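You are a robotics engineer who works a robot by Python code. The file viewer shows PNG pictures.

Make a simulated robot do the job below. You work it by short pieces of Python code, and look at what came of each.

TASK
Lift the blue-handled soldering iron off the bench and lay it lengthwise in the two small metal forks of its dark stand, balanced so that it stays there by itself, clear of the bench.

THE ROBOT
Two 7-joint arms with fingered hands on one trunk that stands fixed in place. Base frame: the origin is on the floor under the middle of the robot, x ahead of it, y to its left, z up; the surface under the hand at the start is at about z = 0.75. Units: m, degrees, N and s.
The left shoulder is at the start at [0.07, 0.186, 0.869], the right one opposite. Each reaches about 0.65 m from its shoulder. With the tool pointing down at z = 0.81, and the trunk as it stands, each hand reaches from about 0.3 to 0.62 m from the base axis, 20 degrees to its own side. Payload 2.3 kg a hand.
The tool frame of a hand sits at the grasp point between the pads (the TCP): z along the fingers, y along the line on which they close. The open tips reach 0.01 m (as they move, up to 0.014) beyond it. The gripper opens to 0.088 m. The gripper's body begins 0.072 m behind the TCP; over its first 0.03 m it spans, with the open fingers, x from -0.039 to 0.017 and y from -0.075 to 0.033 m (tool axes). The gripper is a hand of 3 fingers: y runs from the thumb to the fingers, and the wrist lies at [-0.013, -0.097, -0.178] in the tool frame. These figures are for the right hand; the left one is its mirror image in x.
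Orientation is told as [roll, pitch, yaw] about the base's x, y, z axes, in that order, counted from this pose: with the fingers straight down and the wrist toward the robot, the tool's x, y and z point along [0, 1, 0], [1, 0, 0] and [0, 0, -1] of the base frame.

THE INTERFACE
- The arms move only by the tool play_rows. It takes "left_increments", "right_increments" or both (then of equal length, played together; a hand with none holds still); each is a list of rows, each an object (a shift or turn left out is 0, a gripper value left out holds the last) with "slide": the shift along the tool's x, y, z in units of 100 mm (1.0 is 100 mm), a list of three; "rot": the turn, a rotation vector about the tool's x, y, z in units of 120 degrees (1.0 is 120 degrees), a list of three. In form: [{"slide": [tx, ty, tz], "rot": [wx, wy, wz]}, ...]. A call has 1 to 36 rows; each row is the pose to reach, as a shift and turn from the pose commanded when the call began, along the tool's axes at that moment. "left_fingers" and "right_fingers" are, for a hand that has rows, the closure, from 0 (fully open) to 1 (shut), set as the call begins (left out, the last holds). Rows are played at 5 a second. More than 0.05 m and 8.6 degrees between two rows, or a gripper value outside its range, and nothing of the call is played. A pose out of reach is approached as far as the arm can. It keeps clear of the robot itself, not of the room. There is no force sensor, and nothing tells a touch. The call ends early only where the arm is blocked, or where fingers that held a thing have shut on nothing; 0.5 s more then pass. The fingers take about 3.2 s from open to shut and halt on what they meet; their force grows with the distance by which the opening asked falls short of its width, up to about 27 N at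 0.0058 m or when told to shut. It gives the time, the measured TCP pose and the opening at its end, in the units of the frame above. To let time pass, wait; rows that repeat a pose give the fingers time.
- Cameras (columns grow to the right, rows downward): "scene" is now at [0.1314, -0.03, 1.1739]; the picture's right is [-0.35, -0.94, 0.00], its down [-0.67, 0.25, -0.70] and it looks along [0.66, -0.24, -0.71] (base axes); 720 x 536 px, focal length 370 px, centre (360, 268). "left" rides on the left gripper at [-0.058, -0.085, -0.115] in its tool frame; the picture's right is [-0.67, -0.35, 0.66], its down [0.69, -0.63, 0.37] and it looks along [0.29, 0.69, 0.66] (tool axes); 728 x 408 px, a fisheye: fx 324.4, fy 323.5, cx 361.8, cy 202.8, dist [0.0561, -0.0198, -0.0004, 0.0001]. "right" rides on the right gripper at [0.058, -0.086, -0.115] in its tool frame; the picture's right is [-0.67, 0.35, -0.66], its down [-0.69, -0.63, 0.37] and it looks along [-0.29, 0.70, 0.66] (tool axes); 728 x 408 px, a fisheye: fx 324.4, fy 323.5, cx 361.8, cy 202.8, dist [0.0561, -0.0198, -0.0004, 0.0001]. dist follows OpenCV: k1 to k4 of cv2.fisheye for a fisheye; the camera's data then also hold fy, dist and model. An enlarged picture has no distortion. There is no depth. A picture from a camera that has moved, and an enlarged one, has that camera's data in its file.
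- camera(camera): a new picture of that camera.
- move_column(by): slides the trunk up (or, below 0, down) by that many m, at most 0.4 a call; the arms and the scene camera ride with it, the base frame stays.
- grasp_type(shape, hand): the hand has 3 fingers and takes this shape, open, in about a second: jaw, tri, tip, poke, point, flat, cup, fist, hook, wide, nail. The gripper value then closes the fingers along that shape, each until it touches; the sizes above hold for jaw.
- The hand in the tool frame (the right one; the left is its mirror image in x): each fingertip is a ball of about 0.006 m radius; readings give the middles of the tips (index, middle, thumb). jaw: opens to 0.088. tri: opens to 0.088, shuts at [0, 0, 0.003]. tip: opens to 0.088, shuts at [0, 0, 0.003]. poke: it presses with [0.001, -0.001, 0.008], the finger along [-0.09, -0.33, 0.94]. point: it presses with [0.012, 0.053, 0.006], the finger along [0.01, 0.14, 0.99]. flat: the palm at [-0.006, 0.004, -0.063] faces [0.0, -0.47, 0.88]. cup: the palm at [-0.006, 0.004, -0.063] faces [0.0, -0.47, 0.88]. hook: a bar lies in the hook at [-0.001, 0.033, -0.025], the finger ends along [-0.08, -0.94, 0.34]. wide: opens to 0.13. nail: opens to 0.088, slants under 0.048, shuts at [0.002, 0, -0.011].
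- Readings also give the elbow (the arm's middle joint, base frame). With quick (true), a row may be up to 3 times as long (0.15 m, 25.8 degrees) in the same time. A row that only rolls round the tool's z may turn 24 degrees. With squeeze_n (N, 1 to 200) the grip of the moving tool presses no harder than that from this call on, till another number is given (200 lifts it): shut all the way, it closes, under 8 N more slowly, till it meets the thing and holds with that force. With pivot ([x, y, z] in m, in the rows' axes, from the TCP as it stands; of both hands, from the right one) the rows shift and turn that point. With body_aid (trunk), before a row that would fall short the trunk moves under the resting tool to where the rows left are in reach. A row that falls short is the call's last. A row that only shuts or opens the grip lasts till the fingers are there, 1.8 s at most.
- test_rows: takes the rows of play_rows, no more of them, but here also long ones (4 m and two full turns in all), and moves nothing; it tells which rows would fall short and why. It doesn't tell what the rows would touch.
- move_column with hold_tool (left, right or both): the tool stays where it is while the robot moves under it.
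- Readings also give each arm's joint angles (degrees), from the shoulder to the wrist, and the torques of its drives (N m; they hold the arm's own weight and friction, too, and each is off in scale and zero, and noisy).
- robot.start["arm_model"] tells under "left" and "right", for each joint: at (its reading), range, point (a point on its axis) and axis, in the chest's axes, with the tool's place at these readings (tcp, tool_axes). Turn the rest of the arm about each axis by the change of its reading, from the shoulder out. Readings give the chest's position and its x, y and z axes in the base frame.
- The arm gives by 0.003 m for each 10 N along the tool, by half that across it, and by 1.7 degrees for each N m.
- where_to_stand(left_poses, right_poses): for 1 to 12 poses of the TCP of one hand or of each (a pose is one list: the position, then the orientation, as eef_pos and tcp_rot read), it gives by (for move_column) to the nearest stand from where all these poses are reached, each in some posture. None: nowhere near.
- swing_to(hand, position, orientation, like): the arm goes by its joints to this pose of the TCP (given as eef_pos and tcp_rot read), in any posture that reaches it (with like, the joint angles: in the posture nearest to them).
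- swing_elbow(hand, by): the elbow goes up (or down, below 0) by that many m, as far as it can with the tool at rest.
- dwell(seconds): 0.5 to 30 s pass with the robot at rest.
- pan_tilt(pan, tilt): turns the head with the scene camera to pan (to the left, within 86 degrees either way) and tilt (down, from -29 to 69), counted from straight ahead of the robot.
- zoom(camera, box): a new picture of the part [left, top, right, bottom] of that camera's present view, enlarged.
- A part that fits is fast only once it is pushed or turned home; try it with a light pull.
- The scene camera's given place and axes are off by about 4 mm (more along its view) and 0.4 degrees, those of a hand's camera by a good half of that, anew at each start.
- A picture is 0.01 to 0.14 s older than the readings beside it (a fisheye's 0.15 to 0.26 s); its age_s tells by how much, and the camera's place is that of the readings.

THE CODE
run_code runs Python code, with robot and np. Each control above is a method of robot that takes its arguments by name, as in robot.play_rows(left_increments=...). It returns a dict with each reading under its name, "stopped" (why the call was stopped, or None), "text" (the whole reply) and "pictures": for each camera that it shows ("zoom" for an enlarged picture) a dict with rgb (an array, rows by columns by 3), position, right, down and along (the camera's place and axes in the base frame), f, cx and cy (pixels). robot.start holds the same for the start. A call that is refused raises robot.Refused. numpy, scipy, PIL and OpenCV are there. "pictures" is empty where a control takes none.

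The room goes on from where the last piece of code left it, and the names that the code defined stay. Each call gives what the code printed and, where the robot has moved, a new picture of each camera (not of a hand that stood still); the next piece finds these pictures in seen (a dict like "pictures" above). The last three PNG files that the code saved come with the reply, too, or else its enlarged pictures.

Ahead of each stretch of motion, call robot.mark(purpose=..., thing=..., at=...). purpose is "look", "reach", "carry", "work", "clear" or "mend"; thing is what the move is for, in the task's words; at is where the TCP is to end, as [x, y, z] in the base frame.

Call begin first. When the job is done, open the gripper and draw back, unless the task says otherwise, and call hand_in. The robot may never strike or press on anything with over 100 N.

Request:
begin()

```text
The code runs in /workdir/runs/start0.
time: 0.0
left_eef_pos: [0.4002, 0.0231, 0.9916]
left_tcp_rot: [0.0, -0.1, 0.1]
left_width: 0.0874
left_shape: jaw
left_fingertips: [[-0.0047, 0.049, 0.0014], [0.0093, 0.0499, 0.0025], [-0.0001, -0.0498, 0.0011]]
left_joint angles: [149.5, 5.4, 76.3, 57.9, 114.7, 92.6, -129.6]
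left_joint torques: [4.09, 1.18, 1.0, -1.62, -0.22, -0.25, 0.0]
left_elbow: [0.1899, 0.1841, 1.0617]
right_eef_pos: [0.3567, -0.3116, 1.0517]
right_tcp_rot: [0.0, 0.1, 0.0]
right_width: 0.0878
right_shape: jaw
right_fingertips: [[0.0056, 0.0488, 0.0006], [-0.0091, 0.0506, 0.0026], [-0.0008, -0.05, 0.0012]]
right_joint angles: [156.1, -0.3, -80.6, 40.1, -115.9, 106.2, 138.9]
right_joint torques: [3.51, -1.99, -0.48, -1.14, 0.35, -0.18, 0.05]
right_elbow: [0.166, -0.2055, 1.0768]
trunk travel left (down, up): [-0.427, 0.413]
chest position: [0.0036, -0.0025, 0.8686]
chest axes: [[1.0, 0.0004, -0.0039], [-0.0004, 1.0, 0.0014], [0.0039, -0.0014, 1.0]]
head pan, tilt: [-20.3, 45.3]
at 0 s; pictures: scene, right, left
```

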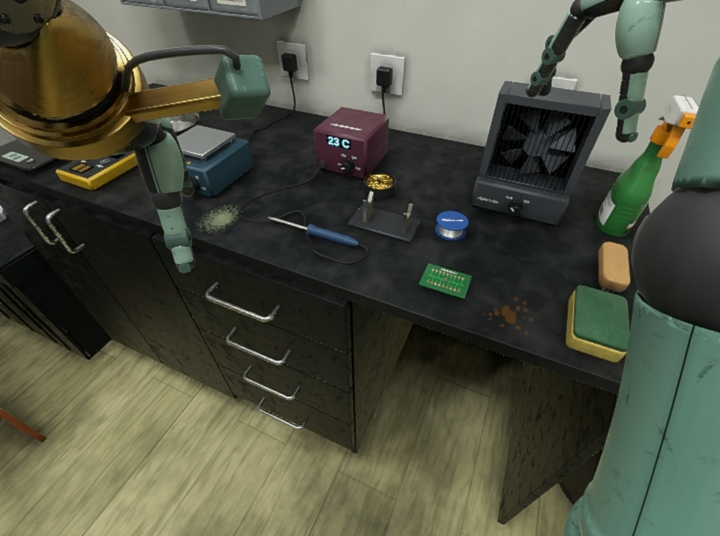

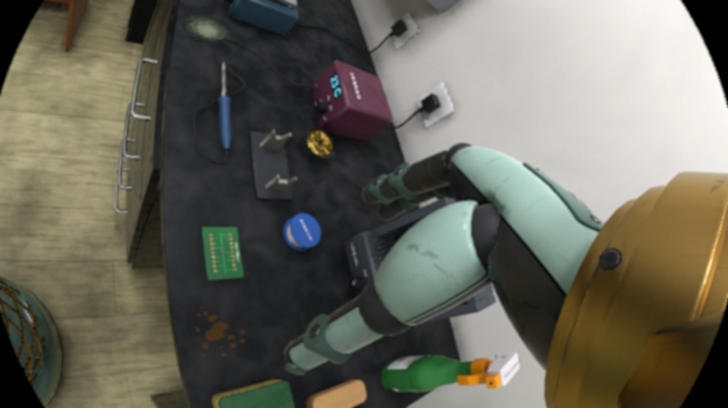

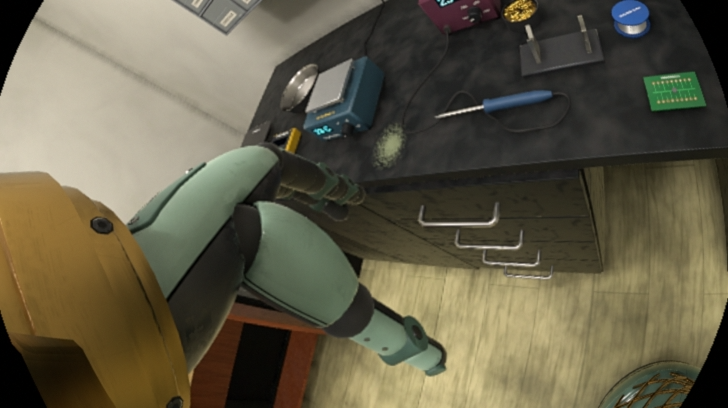

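```python
from PIL import Image
import pickle
print(robot.start.keys())
for k,p in robot.start['pictures'].items():
    print(k,{a:(b if a!='rgb' else b.shape) for a,b in p.items()})
z1=robot.zoom(camera='scene',box=[255,170,435,290])
print(z1['text'])
z2=robot.zoom(camera='scene',box=[335,175,435,250])
z3=robot.zoom(camera='scene',box=[260,195,380,275])
for i,z in enumerate([z1,z2,z3]):
    p=z['pictures']['zoom']
    print({a:(b if a!='rgb' else b.shape) for a,b in p.items()})
    Image.fromarray(p['rgb']).save(f'z{i}.png')
```

```text
dict_keys(['stopped', 'text', 'time', 'left_eef_pos', 'left_tcp_rot', 'left_width', 'left_shape', 'left_fingertips', 'left_joint angles', 'left_joint torques', 'left_elbow', 'right_eef_pos', 'right_tcp_rot', 'right_width', 'right_shape', 'right_fingertips', 'right_joint angles', 'right_joint torques', 'right_elbow', 'trunk travel left (down, up)', 'chest position', 'chest axes', 'head pan, tilt', 'pictures', 'arm_model'])
scene {'position': array([ 0.1314, -0.03  ,  1.1739]), 'right': array([-0.3462, -0.9382,  0.    ]), 'down': array([-0.6698,  0.2471, -0.7002]), 'along': array([ 0.6569, -0.2424, -0.7139]), 'f': 369.6, 'cx': 360.0, 'cy': 268.0, 'age_s': 0.039, 'rgb': (536, 720, 3)}
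right {'position': array([ 0.2715, -0.2539,  1.167 ]), 'right': array([ 0.3489, -0.6698,  0.6555]), 'down': array([-0.6288, -0.6859, -0.3662]), 'along': array([ 0.6949, -0.2845, -0.6605]), 'f': 324.4, 'cx': 361.8, 'cy': 202.8, 'fy': 323.5, 'dist': array([ 0.0561, -0.0198, -0.0004,  0.0001]), 'model': 'fisheye', 'age_s': 0.232, 'rgb': (408, 728, 3)}
left {'position': array([ 0.3166, -0.0359,  1.1066]), 'right': array([-0.3486, -0.67  , -0.6553]), 'down': array([-0.6309,  0.6848, -0.3646]), 'along': array([ 0.6931,  0.2864, -0.6614]), 'f': 324.4, 'cx': 361.8, 'cy': 202.8, 'fy': 323.5, 'dist': array([ 0.0561, -0.0198, -0.0004,  0.0001]), 'model': 'fisheye', 'age_s': 0.222, 'rgb': (408, 728, 3)}
4.00 times; it has an f, cx and cy of its own
{'position': array([ 0.1314, -0.03  ,  1.1739]), 'right': array([-0.3462, -0.9382,  0.    ]), 'down': array([-0.6698,  0.2471, -0.7002]), 'along': array([ 0.6569, -0.2424, -0.7139]), 'f': 1478.4, 'cx': 420.0, 'cy': 420.0, 'age_s': 0.039, 'rgb': (536, 720, 3)}
{'position': array([ 0.1314, -0.03  ,  1.1739]), 'right': array([-0.3462, -0.9382,  0.    ]), 'down': array([-0.6698,  0.2471, -0.7002]), 'along': array([ 0.6569, -0.2424, -0.7139]), 'f': 2641.4, 'cx': 181.3, 'cy': 664.6, 'age_s': 0.039, 'rgb': (536, 720, 3)}
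{'position': array([ 0.1314, -0.03  ,  1.1739]), 'right': array([-0.3462, -0.9382,  0.    ]), 'down': array([-0.6698,  0.2471, -0.7002]), 'along': array([ 0.6569, -0.2424, -0.7139]), 'f': 2217.6, 'cx': 600.0, 'cy': 466.0, 'age_s': 0.039, 'rgb': (536, 720, 3)}
at 0 s; pictures: z0.png, z1.png, z2.png
```

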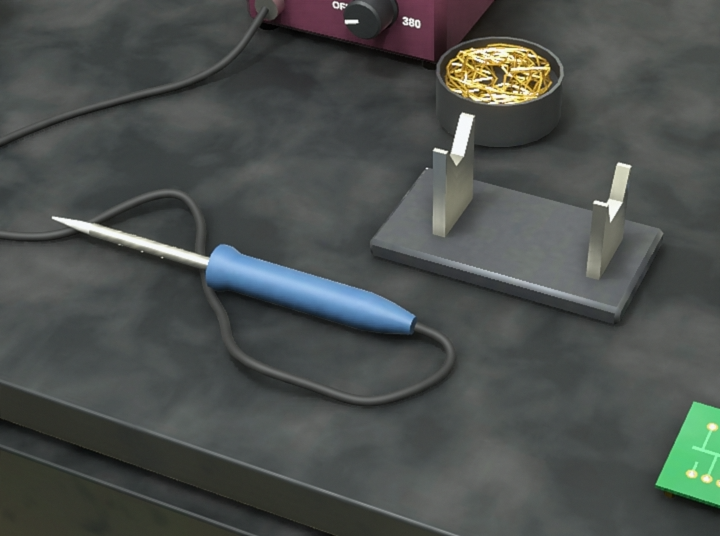

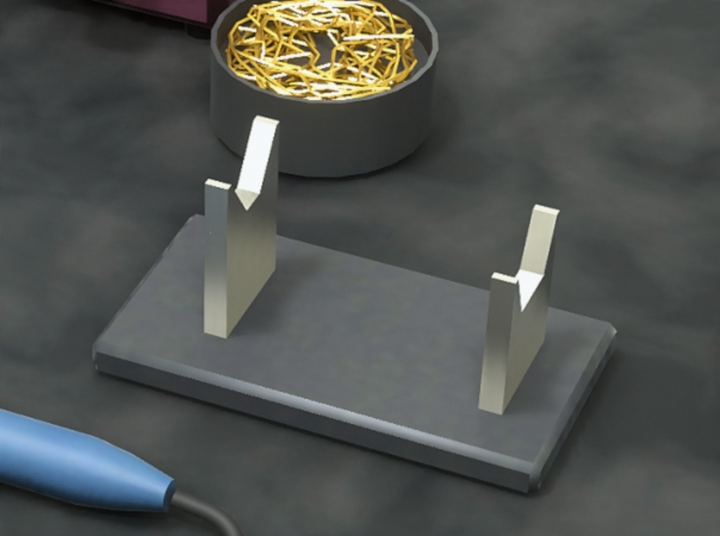

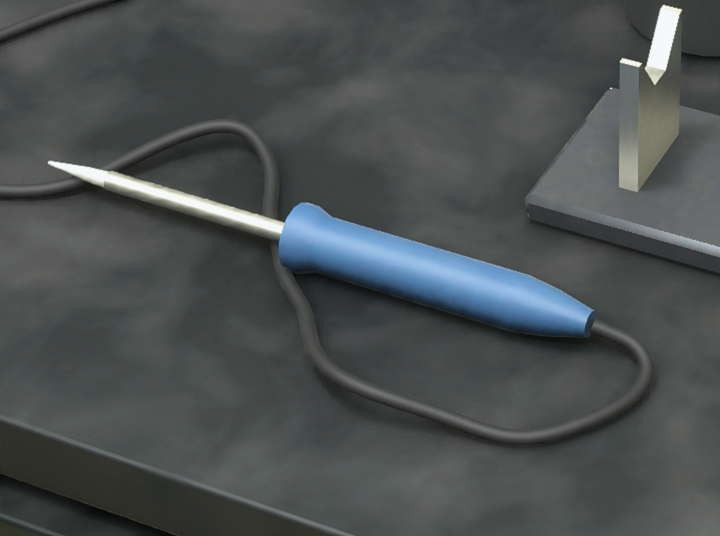

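```python
Z={'s0':z1['pictures']['zoom'],'s_st':z2['pictures']['zoom'],'s_ir':z3['pictures']['zoom']}
def zoom(name,cam,box,save=True):
    p=robot.zoom(camera=cam,box=box)['pictures']['zoom']
    Z[name]=p
    if save: Image.fromarray(p['rgb']).save(name+'.png')
    print(name,{a:(b if a!='rgb' else b.shape) for a,b in p.items()})
    return p
zoom('r_st','right',[215,120,335,210])
zoom('l_st','left',[505,5,625,85])
zoom('l_ir','left',[425,65,585,145])
```

```text
r_st {'position': array([ 0.2715, -0.2539,  1.167 ]), 'right': array([ 0.3489, -0.6698,  0.6555]), 'down': array([-0.6288, -0.6859, -0.3662]), 'along': array([ 0.6949, -0.2845, -0.6605]), 'f': 1786.7, 'cx': 875.5, 'cy': 590.5, 'age_s': 0.232, 'rgb': (728, 728, 3)}
l_st {'position': array([ 0.3166, -0.0359,  1.1066]), 'right': array([-0.3486, -0.67  , -0.6553]), 'down': array([-0.6309,  0.6848, -0.3646]), 'along': array([ 0.6931,  0.2864, -0.6614]), 'f': 1030.0, 'cx': -501.7, 'cy': 1034.3, 'age_s': 0.222, 'rgb': (728, 728, 3)}
l_ir {'position': array([ 0.3166, -0.0359,  1.1066]), 'right': array([-0.3486, -0.67  , -0.6553]), 'down': array([-0.6309,  0.6848, -0.3646]), 'along': array([ 0.6931,  0.2864, -0.6614]), 'f': 1110.7, 'cx': -220.9, 'cy': 758.9, 'age_s': 0.222, 'rgb': (728, 728, 3)}
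at 0 s; pictures: r_st.png, l_st.png, l_ir.png
```

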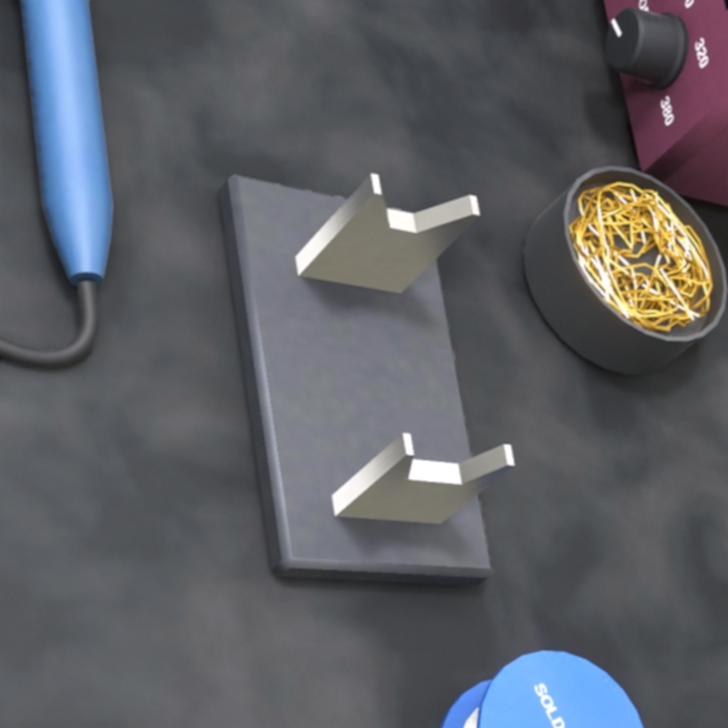

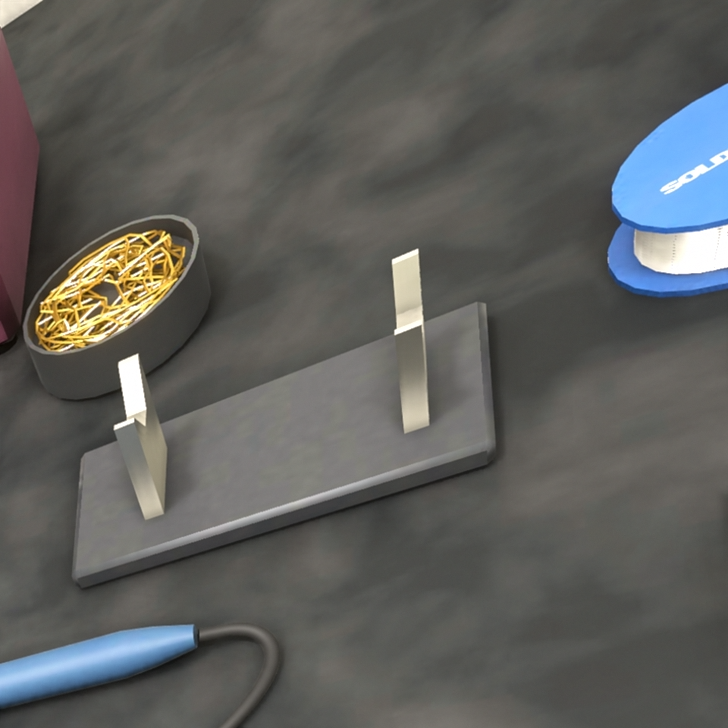

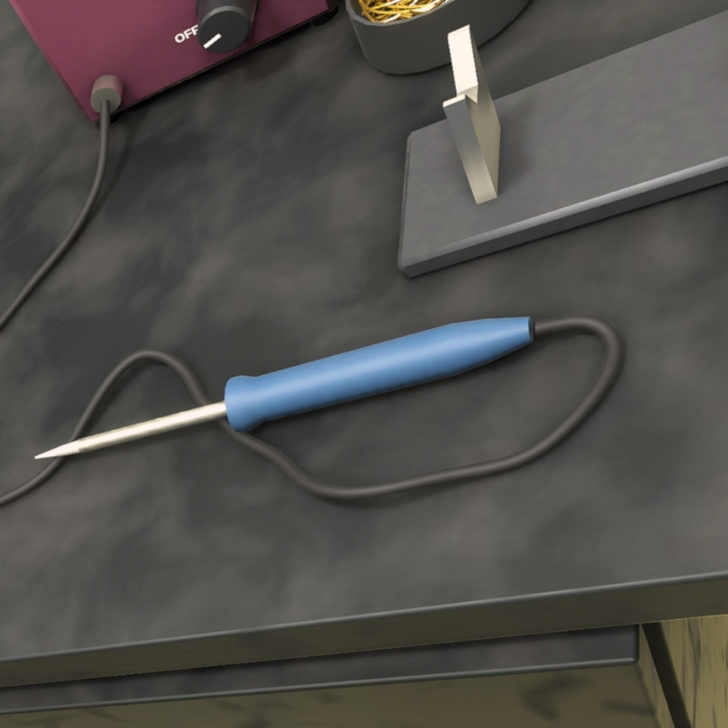

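```python
zoom('r_ir','right',[130,50,330,170]);zoom('s_cord','scene',[190,140,400,280])
```

```text
r_ir {'position': array([ 0.2715, -0.2539,  1.167 ]), 'right': array([ 0.3489, -0.6698,  0.6555]), 'down': array([-0.6288, -0.6859, -0.3662]), 'along': array([ 0.6949, -0.2845, -0.6605]), 'f': 890.4, 'cx': 815.8, 'cy': 678.7, 'age_s': 0.232, 'rgb': (728, 728, 3)}
s_cord {'position': array([ 0.1314, -0.03  ,  1.1739]), 'right': array([-0.3462, -0.9382,  0.    ]), 'down': array([-0.6698,  0.2471, -0.7002]), 'along': array([ 0.6569, -0.2424, -0.7139]), 'f': 1267.2, 'cx': 582.9, 'cy': 466.9, 'age_s': 0.039, 'rgb': (536, 720, 3)}
at 0 s; pictures: r_ir.png, s_cord.png
```

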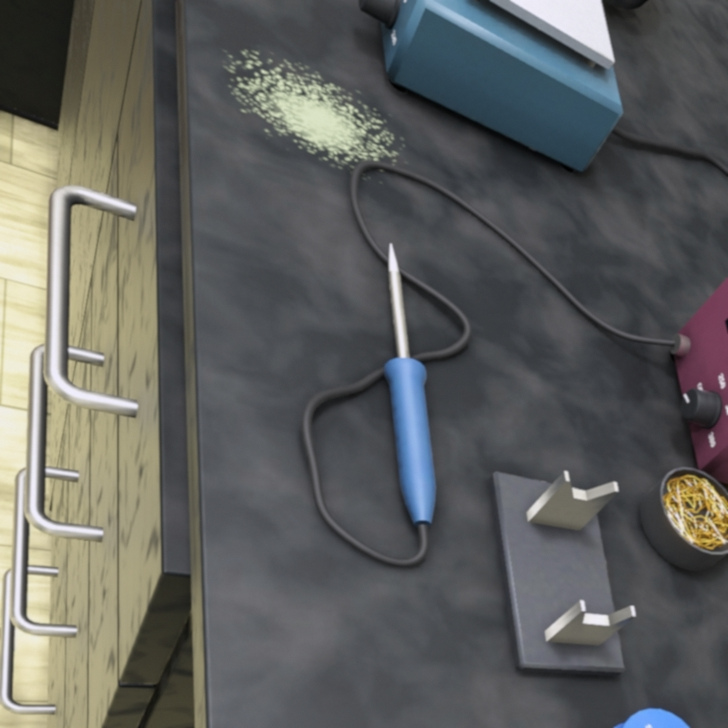

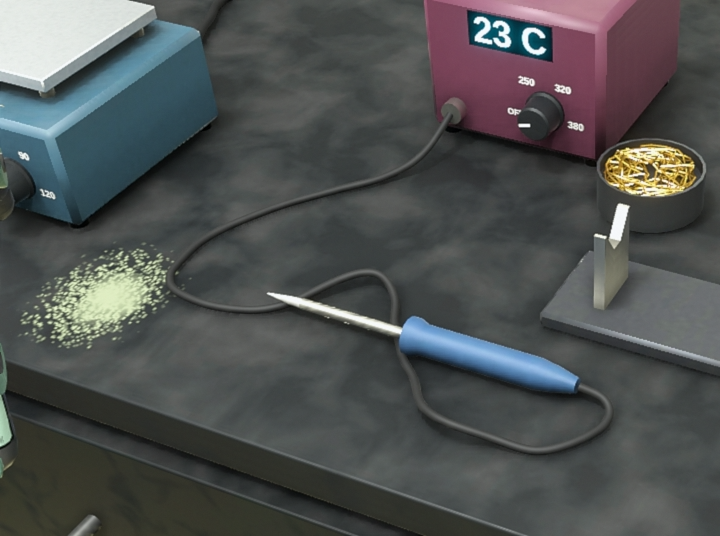

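```python
def ray(p,u,v):
    d=p['along']+p['right']*(u-p['cx'])/p['f']+p['down']*(v-p['cy'])/p['f']
    return np.array(p['position']),d/np.linalg.norm(d)
def proj(p,X):
    d=np.array(X)-p['position'];z=d@p['along']
    return np.array([p['cx']+p['f']*(d@p['right'])/z,p['cy']+p['f']*(d@p['down'])/z])
def tri(obs):
    A=np.zeros((3,3));b=np.zeros(3);R=[]
    for n,(u,v) in obs.items():
        o,d=ray(Z[n],u,v);M=np.eye(3)-np.outer(d,d);A+=M;b+=M@o;R.append((o,M))
    X=np.linalg.solve(A,b)
    return X,[round(float(np.linalg.norm(M@(X-o)))*1000,1) for o,M in R]
def onz(n,u,v,z):
    o,d=ray(Z[n],u,v);return o+d*(z-o[2])/d[2]
np.set_printoptions(precision=4,suppress=True)
OBS={
'tip':{'s_ir':(49,162),'l_ir':(35,457),'r_ir':(391,243)},
'rear':{'s_ir':(591,323),'l_ir':(532,329),'r_st':(87,278)},
'front':{'s_ir':(285,233),'l_ir':(227,408),'r_ir':(404,362)},
'Lnear':{'s_st':(217,185),'l_st':(124,425),'r_st':(376,184)},
'Lfar':{'s_st':(267,120),'l_st':(128,359),'r_st':(475,206)},
'Rnear':{'s_st':(505,277),'l_st':(408,327),'r_st':(408,444)},
'Rfar':{'s_st':(547,209),'l_st':(405,255),'r_st':(509,455)},
'LbaseNR':{'s_st':(226,338),'l_st':(164,514),'r_st':(298,276)},
'RbaseNR':{'s_st':(502,415),'l_st':(429,426),'r_st':(335,516)},
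'LbaseFR':{'s_st':(275,270),'r_st':(402,293)},
'RbaseFR':{'s_st':(545,341),'r_st':(442,523)},
'plateNR':{'s_st':(533,493),'l_st':(492,463),'r_st':(274,577)},
'Lnotch_farR':{'s_st':(259,194),'r_st':(416,233)},
'Rnotch_farR':{'s_st':(543,275),'r_st':(462,484)},
}
P={}
for k,o in OBS.items():
    P[k],e=tri(o);print(k,P[k],e)
```

```text
tip [ 0.7073 -0.0609  0.7506] [2.7, 2.0, 2.0]
rear [ 0.5743 -0.1926  0.7529] [2.3, 2.1, 1.3]
front [ 0.6451 -0.121   0.7527] [2.6, 2.3, 2.1]
Lnear [ 0.6286 -0.2252  0.7985] [2.9, 2.4, 1.2]
Lfar [ 0.6501 -0.2469  0.7988] [3.2, 2.6, 1.0]
Rnear [ 0.5748 -0.2778  0.7946] [3.0, 2.3, 1.0]
Rfar [ 0.5964 -0.2993  0.7945] [3.2, 2.5, 1.0]
LbaseNR [ 0.6252 -0.2267  0.7532] [2.7, 2.3, 0.9]
RbaseNR [ 0.5721 -0.2794  0.7538] [2.7, 2.2, 1.0]
LbaseFR [ 0.657  -0.2502  0.7446] [0.6, 0.6]
RbaseFR [ 0.6033 -0.3042  0.7453] [0.1, 0.1]
plateNR [ 0.5511 -0.2789  0.745 ] [2.7, 2.0, 0.8]
Lnotch_farR [ 0.6475 -0.2412  0.7776] [0.5, 0.5]
Rnotch_farR [ 0.5974 -0.2981  0.772 ] [0.2, 0.2]
at 0 s; pictures: none, as the robot has not moved
```

```python
import json
am=robot.start['arm_model']
print(am['right'])
from scipy.spatial.transform import Rotation as Rot
R0=np.array([[0,1,0],[1,0,0],[0,0,-1.]]).T
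def Rof(rpy): return Rot.from_euler('xyz',rpy,degrees=True).as_matrix()@R0
def rpyof(R): return Rot.from_matrix(R@R0.T).as_euler('xyz',degrees=True)
for hand in ['right','left']:
  for pitch in [0,-10,-20]:
    o=[0,pitch,-45.3]
    poses=[[0.624,-0.142,0.753]+o,[0.624,-0.142,0.83]+o,[0.611,-0.264,0.83]+o,[0.611,-0.264,0.787]+o]
    try:
        r=robot.where_to_stand(**{hand+'_poses':poses});print(hand,pitch,r['text'])
    except Exception as e: print(e)
```

```text
{'at': [156.1, -0.35, -80.59, 40.14, -115.89, 106.24, 138.86], 'range': [[-66.0, 170.0], [-23.0, 147.0], [-147.0, 147.0], [2.0, 144.0], [-164.0, 164.0], [-115.0, 115.0], [-172.0, 172.0]], 'point': [[0.0666, -0.131, 0.0002], [0.0666, -0.1847, 0.0002], [0.0942, -0.1842, 0.0631], [0.162, -0.2057, 0.2084], [0.1927, -0.2308, 0.2678], [0.2509, -0.3214, 0.3629], [0.2843, -0.3214, 0.3192]], 'axis': [[0.0, -1.0, 0.0014], [0.9158, -0.0006, -0.4016], [0.4016, 0.0074, 0.9158], [0.9031, 0.163, -0.3974], [0.4051, -0.6303, 0.6622], [0.5226, 0.754, 0.398], [0.607, -0.0012, -0.7947]], 'slides': [False, False, False, False, False, False, False], 'tcp': [0.3489, -0.309, 0.1857], 'tool_axes': [[-0.0004, 1.0, -0.0018], [1.0, 0.0004, 0.0065], [0.0065, -0.0018, -1.0]]}
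right 0 by: None
right -10 by: None
right -20 by: None
left 0 by: None
left -10 by: None
left -20 by: None
at 0 s; pictures: scene
```

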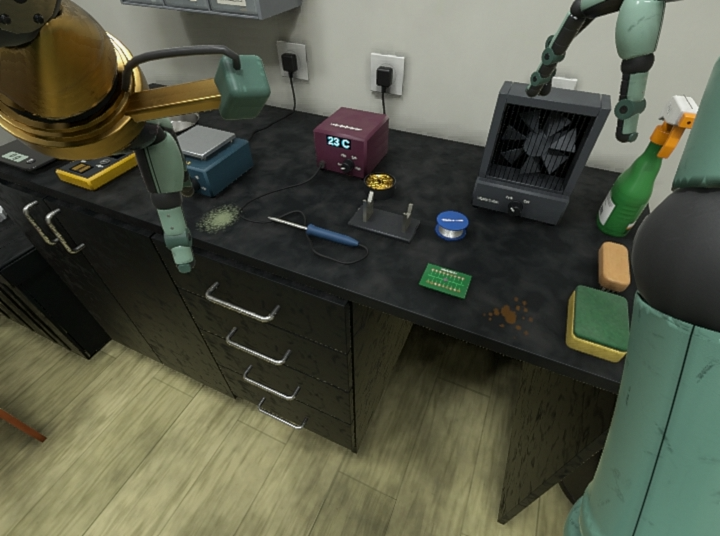

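```python
zoom('s_pcb','scene',[400,205,520,305]);zoom('r_pcb','right',[195,190,325,300]);zoom('l_pcb','left',[630,55,715,125])
```

```text
s_pcb {'position': array([ 0.1314, -0.03  ,  1.1739]), 'right': array([-0.3462, -0.9382,  0.    ]), 'down': array([-0.6698,  0.2471, -0.7002]), 'along': array([ 0.6569, -0.2424, -0.7139]), 'f': 1981.1, 'cx': -176.0, 'cy': 337.7, 'age_s': 0.039, 'rgb': (536, 720, 3)}
r_pcb {'position': array([ 0.2715, -0.2539,  1.167 ]), 'right': array([ 0.3489, -0.6698,  0.6555]), 'down': array([-0.6288, -0.6859, -0.3662]), 'along': array([ 0.6949, -0.2845, -0.6605]), 'f': 1586.7, 'cx': 908.7, 'cy': 132.4, 'age_s': 0.232, 'rgb': (728, 728, 3)}
l_pcb {'position': array([ 0.3166, -0.0359,  1.1066]), 'right': array([-0.3486, -0.67  , -0.6553]), 'down': array([-0.6309,  0.6848, -0.3646]), 'along': array([ 0.6931,  0.2864, -0.6614]), 'f': 396.7, 'cx': -122.7, 'cy': 850.5, 'age_s': 0.222, 'rgb': (728, 728, 3)}
at 0 s; pictures: s_pcb.png, r_pcb.png, l_pcb.png
```

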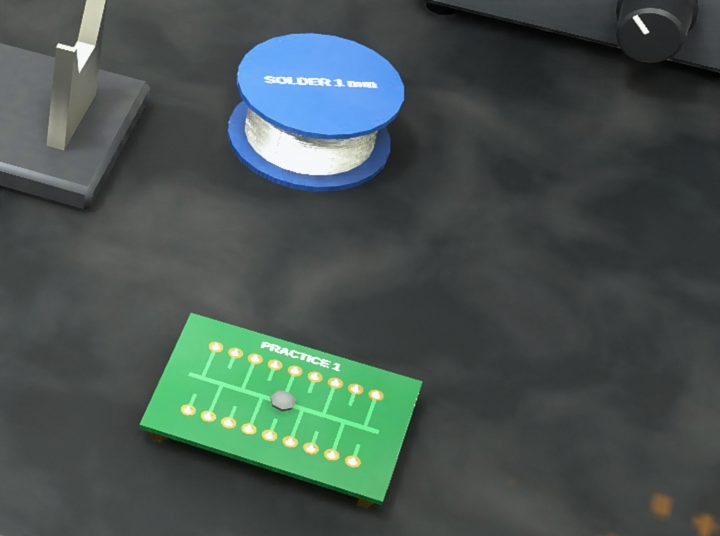

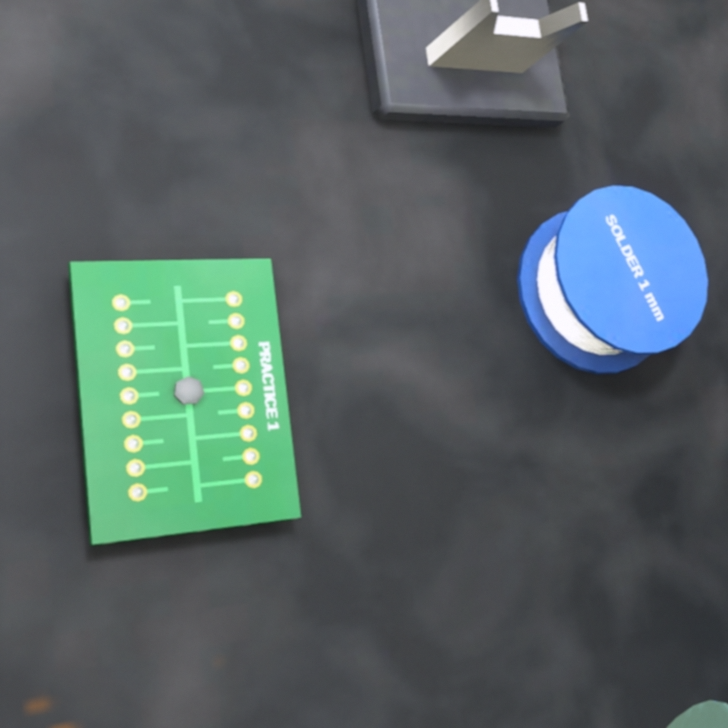

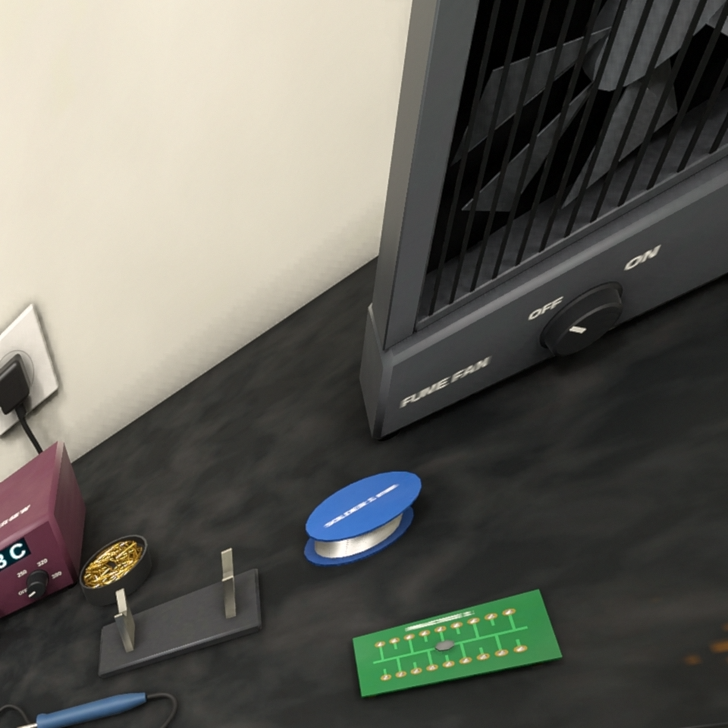

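```python
zoom('s_sta','scene',[290,100,410,190]);zoom('r_sta','right',[300,50,400,150]);zoom('l_sta','left',[420,0,510,45])
```

```text
s_sta {'position': array([ 0.1314, -0.03  ,  1.1739]), 'right': array([-0.3462, -0.9382,  0.    ]), 'down': array([-0.6698,  0.2471, -0.7002]), 'along': array([ 0.6569, -0.2424, -0.7139]), 'f': 2201.2, 'cx': 419.6, 'cy': 1000.5, 'age_s': 0.039, 'rgb': (536, 720, 3)}
r_sta {'position': array([ 0.2715, -0.2539,  1.167 ]), 'right': array([ 0.3489, -0.6698,  0.6555]), 'down': array([-0.6288, -0.6859, -0.3662]), 'along': array([ 0.6949, -0.2845, -0.6605]), 'f': 2107.9, 'cx': 447.2, 'cy': 1074.4, 'age_s': 0.232, 'rgb': (728, 728, 3)}
l_sta {'position': array([ 0.3166, -0.0359,  1.1066]), 'right': array([-0.3486, -0.67  , -0.6553]), 'down': array([-0.6309,  0.6848, -0.3646]), 'along': array([ 0.6931,  0.2864, -0.6614]), 'f': 2014.2, 'cx': -391.6, 'cy': 1664.2, 'age_s': 0.222, 'rgb': (728, 728, 3)}
at 0 s; pictures: s_sta.png, r_sta.png, l_sta.png
```

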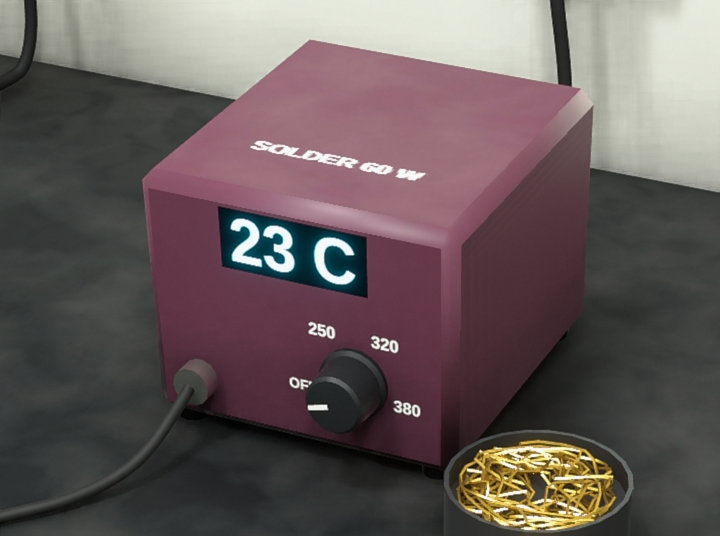

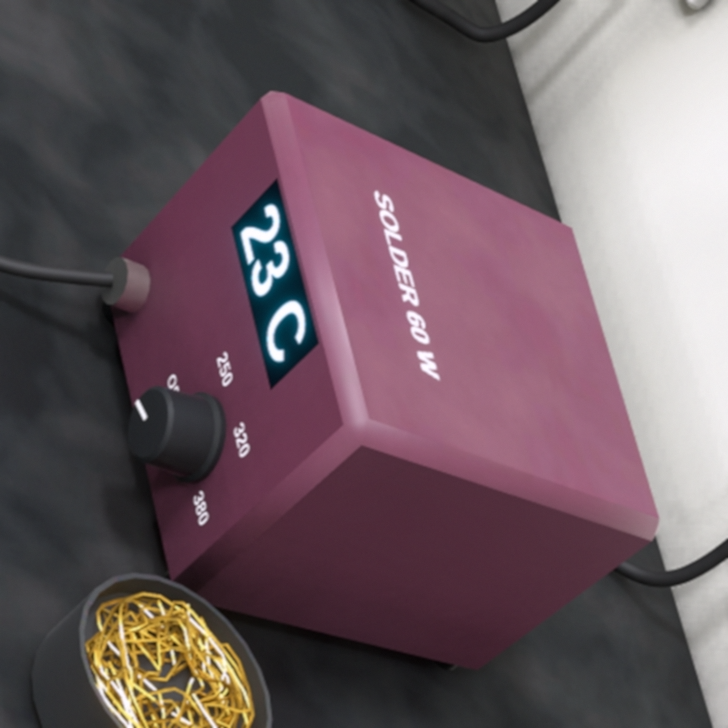

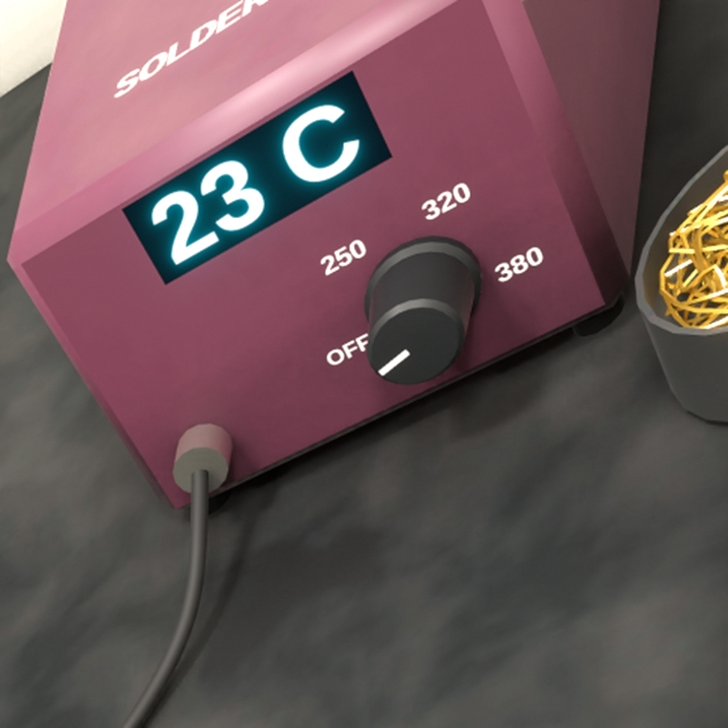

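```python
zoom('s_dr','scene',[180,270,420,460]);zoom('r_dr','right',[60,50,220,280]);zoom('l_dr','left',[410,150,620,290])
```

```text
s_dr {'position': array([ 0.1314, -0.03  ,  1.1739]), 'right': array([-0.3462, -0.9382,  0.    ]), 'down': array([-0.6698,  0.2471, -0.7002]), 'along': array([ 0.6569, -0.2424, -0.7139]), 'f': 1042.7, 'cx': 529.3, 'cy': -5.6, 'age_s': 0.039, 'rgb': (536, 720, 3)}
r_dr {'position': array([ 0.2715, -0.2539,  1.167 ]), 'right': array([ 0.3489, -0.6698,  0.6555]), 'down': array([-0.6288, -0.6859, -0.3662]), 'along': array([ 0.6949, -0.2845, -0.6605]), 'f': 694.3, 'cx': 1014.5, 'cy': 496.8, 'age_s': 0.232, 'rgb': (728, 728, 3)}
l_dr {'position': array([ 0.3166, -0.0359,  1.1066]), 'right': array([-0.3486, -0.67  , -0.6553]), 'down': array([-0.6309,  0.6848, -0.3646]), 'along': array([ 0.6931,  0.2864, -0.6614]), 'f': 847.4, 'cx': -126.9, 'cy': 305.2, 'age_s': 0.222, 'rgb': (728, 728, 3)}
at 0 s; pictures: s_dr.png, r_dr.png, l_dr.png
```

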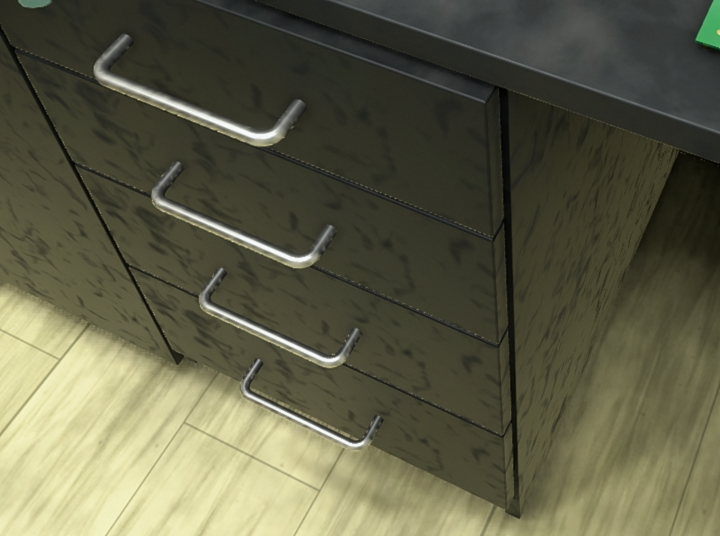

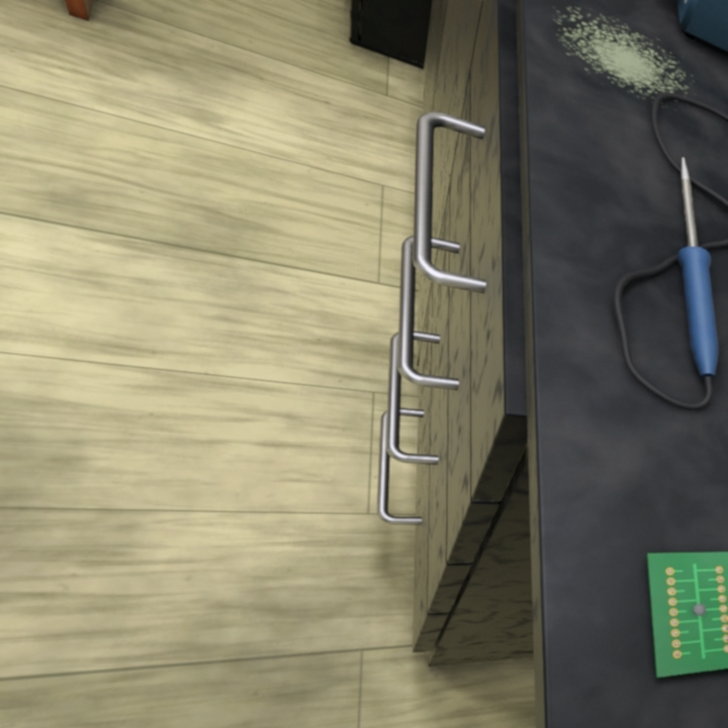

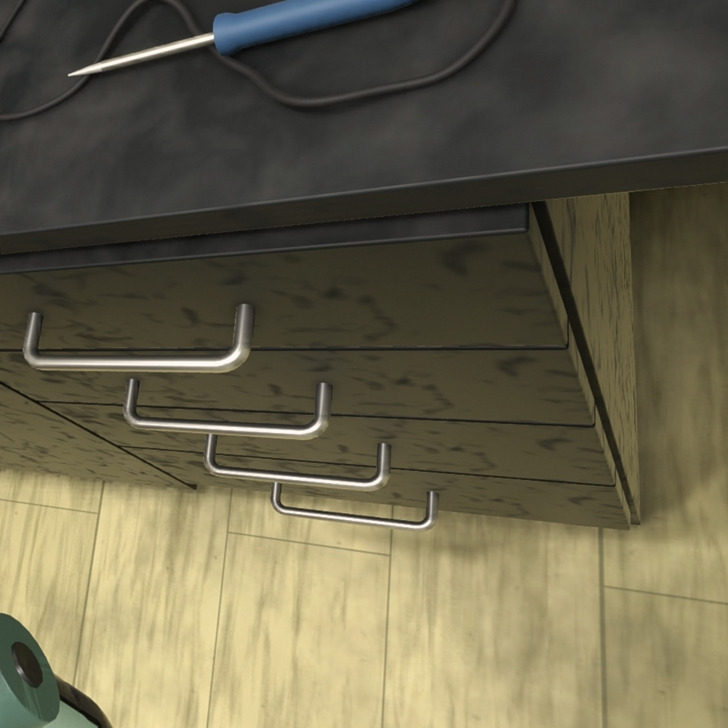

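```python
from scipy.optimize import least_squares
OBS.update({
'pcb1':{'s_pcb':(191,313),'r_pcb':(271,259),'l_pcb':(353,638)},
'pcb2':{'s_pcb':(422,381),'r_pcb':(301,517),'l_pcb':(539,590)},
'pcb3':{'s_pcb':(383,500),'r_pcb':(92,544),'l_pcb':(562,656)},
'pcb4':{'s_pcb':(140,425),'r_pcb':(70,262),'l_pcb':(361,695)},
'd1':{'s_sta':(218,206),'r_sta':(277,179),'l_sta':(122,209)},
'd2':{'s_sta':(366,237),'r_sta':(318,344),'l_sta':(353,71)},
'd3':{'s_sta':(368,298),'r_sta':(271,389),'l_sta':(392,156)},
'd4':{'s_sta':(223,266),'r_sta':(232,227),'l_sta':(165,285)},
't380':{'s_sta':(407,409),'r_sta':(201,508),'l_sta':(519,265)},
'f1':{'s_dr':(185,423),'r_dr':(373,393),'l_dr':(229,533)},
'f2':{'s_dr':(319,490),'r_dr':(368,513),'l_dr':(390,555)},
'f3':{'s_dr':(58,359),'r_dr':(379,283),'l_dr':(99,513)},
})
def camR(p):
    M=np.array([p['right'],p['down'],p['along']]).T
    u,s,vt=np.linalg.svd(M);return u@vt
def corr(p,c):
    R=camR(p);R2=R@Rot.from_rotvec(c[3:]).as_matrix()
    q=dict(p);q['position']=np.array(p['position'])+R@c[:3];q['right'],q['down'],q['along']=R2.T
    return q
CI={'s':0,'r':1,'l':2}
SIG=np.array([[.003,.003,.005]+[np.radians(.3)]*3,[.0018]*3+[np.radians(.18)]*3,[.0018]*3+[np.radians(.18)]*3])
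def BA(skip=('front',)):
    keys=[k for k in OBS if k not in skip]
    X0=np.array([tri(OBS[k])[0] for k in keys])
    names=sorted({n for k in keys for n in OBS[k]})
    def res(x):
        C=x[:18].reshape(3,6);X=x[18:].reshape(-1,3);r=list((C/SIG).ravel())
        Q={n:corr(Z[n],C[CI[n[0]]]) for n in names}
        D=dict(zip(keys,X))
        for k in keys:
            for n,uv in OBS[k].items(): r+=list((proj(Q[n],D[k])-uv)/1.2)
            if k in('f1','f2','f3'): r.append(D[k][2]/.002)
        for a,b in [('pcb1','pcb2'),('pcb1','pcb3'),('pcb1','pcb4'),('Lnear','Lfar'),('Rnear','Rfar'),('LbaseNR','RbaseNR'),('d1','d2'),('d3','d4')]:
            r.append((D[a][2]-D[b][2])/.0003)
        return np.array(r)
    s=least_squares(res,np.r_[np.zeros(18),X0.ravel()],x_scale=1e-3,loss='soft_l1',f_scale=2)
    cov=np.linalg.inv(s.jac.T@s.jac);sd=np.sqrt(np.diag(cov))
    C=s.x[:18].reshape(3,6)
    print('rms',np.sqrt(np.mean(s.fun**2)));print(C[:,:3]*1000,np.degrees(C[:,3:]))
    D=dict(zip(keys,s.x[18:].reshape(-1,3)))
    for k,e in zip(keys,sd[18:].reshape(-1,3)): print(k,D[k],(e*1000).round(1))
    return C,D
C,P=BA()
```

```text
rms 0.4111734979246945
[[ 1.5116  1.4124 -5.4972]
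 [-0.8674 -0.198   0.5905]
 [-0.5351 -0.9593 -0.1156]] [[ 0.3561  0.1092  0.3055]
 [ 0.0337 -0.0204 -0.0903]
 [-0.0596  0.0024  0.0629]]
tip [ 0.7014 -0.0623  0.757 ] [3.1 1.8 2.6]
rear [ 0.5713 -0.1928  0.7575] [2.3 1.6 2.4]
Lnear [ 0.6243 -0.2249  0.8036] [2.6 1.7 2.3]
Lfar [ 0.6458 -0.2465  0.8037] [2.7 1.7 2.3]
Rnear [ 0.5717 -0.2773  0.7988] [2.3 1.7 2.3]
Rfar [ 0.593  -0.2986  0.7988] [2.4 1.8 2.3]
LbaseNR [ 0.6213 -0.2264  0.7583] [2.6 1.7 2.4]
RbaseNR [ 0.5691 -0.2789  0.7583] [2.3 1.8 2.4]
LbaseFR [ 0.645  -0.2493  0.7574] [2.8 1.8 2.5]
RbaseFR [ 0.5923 -0.3019  0.7581] [2.5 1.9 2.5]
plateNR [ 0.5486 -0.2785  0.7492] [2.2 1.8 2.5]
Lnotch_farR [ 0.6357 -0.2405  0.7895] [2.7 1.7 2.4]
Rnotch_farR [ 0.5864 -0.2959  0.7844] [2.5 1.8 2.4]
pcb1 [ 0.4886 -0.2833  0.7561] [2.  1.7 2.4]
pcb2 [ 0.4393 -0.3329  0.7561] [1.8 1.9 2.4]
pcb3 [ 0.4038 -0.2976  0.7562] [1.7 1.7 2.4]
pcb4 [ 0.4532 -0.248   0.7561] [1.8 1.6 2.4]
d1 [ 0.822  -0.2167  0.8373] [3.8 1.8 2.3]
d2 [ 0.7824 -0.2561  0.8373] [3.5 1.9 2.3]
d3 [ 0.7827 -0.2561  0.8157] [3.5 1.9 2.3]
d4 [ 0.8221 -0.2166  0.8156] [3.8 1.8 2.4]
t380 [ 0.7726 -0.2662  0.7771] [3.4 1.9 2.5]
f1 [0.7197 0.1669 0.0001] [3.3 3.  1.9]
f2 [0.5949 0.0405 0.0001] [3.  2.8 1.9]
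f3 [ 0.8493  0.2959 -0.0002] [3.7 3.4 2. ]
at 0 s; pictures: none, as the robot has not moved
```

```python
import cv2
def cz(n): return corr(Z[n],C[CI[n[0]]])
def conz(n,u,v,z):
    o,d=ray(cz(n),u,v);return o+d*(z-o[2])/d[2]
ax=P['tip']-P['rear'];Lir=np.linalg.norm(ax);ax/=Lir
print('iron',Lir,ax,np.degrees(np.arctan2(ax[1],ax[0])))
FL=(P['Lnear']+P['Lfar'])/2;FR=(P['Rnear']+P['Rfar'])/2
sd=FL-FR;print('stand',FL,FR,np.linalg.norm(sd[:2]),np.degrees(np.arctan2(sd[1],sd[0])))
for n in ['s_ir','l_ir']:
    p=cz(n);im=p['rgb'].astype(float);blue=(im[...,2]-im[...,0]>22)
    out=[]
    for s in np.arange(0.002,0.106,0.004):
        X=P['rear']+ax*s;w=np.cross(ax,X-p['position']);w/=np.linalg.norm(w)
        ts=np.arange(-.015,.015,.0001);uv=np.array([proj(p,X+w*t) for t in ts]).astype(int)
        m=blue[uv[:,1],uv[:,0]]
        if m.any(): out.append((round(s*1000),round((ts[m].max()-ts[m].min())*1000,1),round((ts[m].max()+ts[m].min())*500,1)))
    print(n,[tuple(map(float,o)) for o in out])
print('spool',conz('s_pcb',321,84,0.775),conz('r_pcb',632,269,0.775))
print('cord',[conz('r_ir',u,v,0.752)[:2].round(3) for u,v in [(423,550),(400,563),(330,520),(306,430),(325,395),(380,372),(465,335),(410,280),(353,190),(380,165),(500,235),(620,337)]])
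# arm model
A=am['right']
def fk(q,chest=np.array([0.0036,-0.0025,0.8686]),CA=np.array(robot.start['chest axes']).T):
    R=np.eye(3);t=np.zeros(3);pts=[]
    for i in range(7):
        a=np.array(A['axis'][i]);a=a/np.linalg.norm(a);p=np.array(A['point'][i])
        pts.append(chest+CA@(R@p+t))
        Ri=Rot.from_rotvec(a*np.radians(q[i]-A['at'][i])).as_matrix()
        t=t+R@(p-Ri@p);R=R@Ri
    return chest+CA@(R@np.array(A['tcp'])+t),CA@R@np.array(A['tool_axes']).T,pts
x,R,pts=fk(A['at']);print(x,pts[1],pts[5])
for q4 in [2,10,20,30,40]:
    q=list(A['at']);q[3]=q4;_,_,pp=fk(q);print(q4,np.linalg.norm(pp[5]-pp[1]))
def Rgrip(head,phi,theta):
    Rb=Rof([0,0,head-90])
    return Rb@Rot.from_rotvec([-np.radians(theta),0,0]).as_matrix()@Rot.from_rotvec([0,np.radians(phi),0]).as_matrix()
G=P['rear']+ax*0.067;PL=FR+sd/np.linalg.norm(sd)*0.033
for phi in [10,15,20,25,30]:
  for th in [0,10,15,20]:
    R=Rgrip(45,phi,th);w=R@np.array([-0.013,-0.097,-0.178])
    print(phi,th,rpyof(R).round(1),[round(float(np.linalg.norm((X+w-pts[1])[:2])),3) for X in (G,PL)],round(w[2],3))
```

```text
iron 0.18424779822738777 [ 0.7061  0.7081 -0.0025] 45.08120337263428
stand [ 0.6351 -0.2357  0.8037] [ 0.5824 -0.288   0.7988] 0.0742572724618822 44.79319577012177
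s_ir [(2.0, 8.8, 0.1), (6.0, 10.3, 0.1), (10.0, 12.4, -0.1), (14.0, 14.0, -0.0), (18.0, 15.1, -0.1), (22.0, 16.0, -0.0), (26.0, 16.2, -0.0), (30.0, 16.4, -0.0), (34.0, 16.1, 0.0), (38.0, 16.2, -0.1), (42.0, 16.2, -0.2), (46.0, 16.2, -0.0), (50.0, 16.2, -0.1), (54.0, 16.4, -0.1), (58.0, 16.3, -0.1), (62.0, 16.3, -0.2), (66.0, 16.0, -0.1), (70.0, 16.4, -0.1), (74.0, 16.4, -0.2), (78.0, 16.5, -0.1), (82.0, 16.4, -0.2), (86.0, 16.5, -0.1), (90.0, 18.2, -0.4), (94.0, 20.1, -0.3), (98.0, 19.3, -0.1)]
l_ir [(2.0, 8.6, 0.1), (6.0, 10.5, -0.2), (10.0, 12.2, -0.2), (14.0, 13.7, -0.1), (18.0, 14.7, -0.1), (22.0, 16.2, -0.2), (26.0, 16.3, -0.1), (30.0, 16.4, -0.2), (34.0, 16.3, -0.2), (38.0, 16.0, -0.1), (42.0, 16.2, -0.2), (46.0, 16.3, -0.3), (50.0, 16.1, -0.2), (54.0, 16.2, -0.2), (58.0, 16.3, -0.3), (62.0, 16.0, -0.1), (66.0, 16.2, -0.1), (70.0, 16.3, -0.1), (74.0, 16.4, -0.1), (78.0, 16.2, -0.2), (82.0, 16.3, -0.2), (86.0, 16.4, -0.1), (90.0, 18.0, -0.4), (94.0, 20.1, -0.5), (98.0, 18.3, -0.2)]
spool [ 0.5524 -0.3621  0.775 ] [ 0.5531 -0.3631  0.775 ]
cord [array([ 0.563, -0.202]), array([ 0.548, -0.2  ]), array([ 0.539, -0.165]), array([ 0.569, -0.124]), array([ 0.593, -0.114]), array([ 0.63 , -0.118]), array([ 0.697, -0.123]), array([ 0.697, -0.082]), array([ 0.715, -0.025]), array([ 0.748, -0.017]), array([ 0.787, -0.081]), array([ 0.807, -0.174])]
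[ 0.3533 -0.3116  1.0525] [ 0.0703 -0.1872  0.8683] [ 0.256  -0.3243  1.2301]
2 0.4408228441052658
10 0.4424250312082233
20 0.44140144205608195
30 0.437023774999491
40 0.4293255087144255
10 0 [ 10.   0. -45.] [0.456, 0.438] 0.173
10 10 [ 10. -10. -45.] [0.44, 0.416] 0.154
10 15 [ 10. -15. -45.] [0.433, 0.407] 0.142
10 20 [ 10. -20. -45.] [0.428, 0.398] 0.129
15 0 [ 15.   0. -45.] [0.444, 0.428] 0.169
15 10 [ 15. -10. -45.] [0.428, 0.407] 0.149
15 15 [ 15. -15. -45.] [0.421, 0.398] 0.138
15 20 [ 15. -20. -45.] [0.415, 0.389] 0.125
20 0 [ 20.   0. -45.] [0.432, 0.42] 0.163
20 10 [ 20. -10. -45.] [0.416, 0.398] 0.144
20 15 [ 20. -15. -45.] [0.41, 0.389] 0.132
20 20 [ 20. -20. -45.] [0.404, 0.381] 0.12
25 0 [ 25.   0. -45.] [0.421, 0.411] 0.156
25 10 [ 25. -10. -45.] [0.406, 0.391] 0.137
25 15 [ 25. -15. -45.] [0.399, 0.382] 0.125
25 20 [ 25. -20. -45.] [0.393, 0.374] 0.113
30 0 [ 30.   0. -45.] [0.411, 0.404] 0.148
30 10 [ 30. -10. -45.] [0.396, 0.384] 0.129
30 15 [ 30. -15. -45.] [0.39, 0.375] 0.118
30 20 [ 30. -20. -45.] [0.384, 0.368] 0.106
at 0 s; pictures: none, as the robot has not moved
```

```python
from scipy.spatial.transform import Slerp
cmd={'p':np.array(robot.start['right_eef_pos']),'R':Rof([0,0,0])}
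def rows_of(poses):
    return [{'slide':list(map(float,cmd['R'].T@(p-cmd['p'])*10)),'rot':list(map(float,Rot.from_matrix(cmd['R'].T@R).as_rotvec(degrees=True)/120))} for p,R in poses]
def ease(t): return t*t*(3-2*t)
def bez(ctrl,t):
    c=[np.array(x,float) for x in ctrl]
    while len(c)>1: c=[a*(1-t)+b*t for a,b in zip(c[:-1],c[1:])]
    return c[0]
def curve(ctrl,Ra,Rb,n,rend=1.0):
    sl=Slerp([0,1],Rot.from_matrix([Ra,Rb]))
    return [(bez(ctrl,ease(i/n)),sl(ease(min(1,i/n/rend))).as_matrix()) for i in range(1,n+1)]
def steps(poses):
    pp=[(cmd['p'],cmd['R'])]+poses
    return max(np.linalg.norm(a[0]-b[0]) for a,b in zip(pp,pp[1:])),max(np.degrees(Rot.from_matrix(a[1].T@b[1]).magnitude()) for a,b in zip(pp,pp[1:]))
def play(poses,**kw):
    global last
    last=robot.play_rows(right_increments=rows_of(poses),**kw)
    cmd['p'],cmd['R']=poses[-1][0].copy(),poses[-1][1].copy()
    print('stopped',last['stopped'],'| aim',cmd['p'],rpyof(cmd['R']).round(1))
    print('\n'.join(l for l in last['text'].split('\n') if not l.startswith('left')))
    return last
Rg=Rgrip(45.0,22,6)
axh=np.array([np.cos(np.radians(45.08)),np.sin(np.radians(45.08)),0])
Gax=P['rear']+axh*0.067;Gax[2]=0.7585
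Gt=Gax-Rg@np.array([0,0,0.003])
PRE=Gt+np.array([0,0,0.045])-axh*0.008
app=curve([cmd['p'],cmd['p']+[0.12,0.06,-0.03],PRE+[-0.04,-0.025,0.08],PRE],cmd['R'],Rg,15,0.9)
print(Gt,PRE,steps(app))
sdh=np.r_[sd[:2]/np.linalg.norm(sd[:2]),0]
PLt=np.r_[(FR+sdh*0.032)[:2],0.7925]-Rg@np.array([0,0,0.003])
t=robot.test_rows(right_increments=rows_of(app+[(Gt,Rg),(Gt+[0,0,0.04],Rg),(Gt+[-0.005,-0.03,0.07],Rg),(PLt+[0,0,0.04],Rg),(PLt,Rg)]))
print(t['text'])
```

```text
[ 0.6176 -0.1459  0.7613] [ 0.612  -0.1516  0.8063] (np.float64(0.04253883062319232), np.float64(5.441609004707752))
right hand would fall short: row 7, 8, 9, 10, 11, 12, 13, 14, 15, 16, 17, 18, 19, 20 (row 7: the arm would meet the robot's body; short by 0.008 m and 1.0 degrees; another posture of the arm reaches the last pose; with body_aid the robot looks for a place from which the rows are in reach)
right fingertips at the last pose, as now bent (base frame): [[0.641, -0.296, 0.8], [0.634, -0.306, 0.794], [0.568, -0.23, 0.789]]
at 0 s; pictures: scene
```

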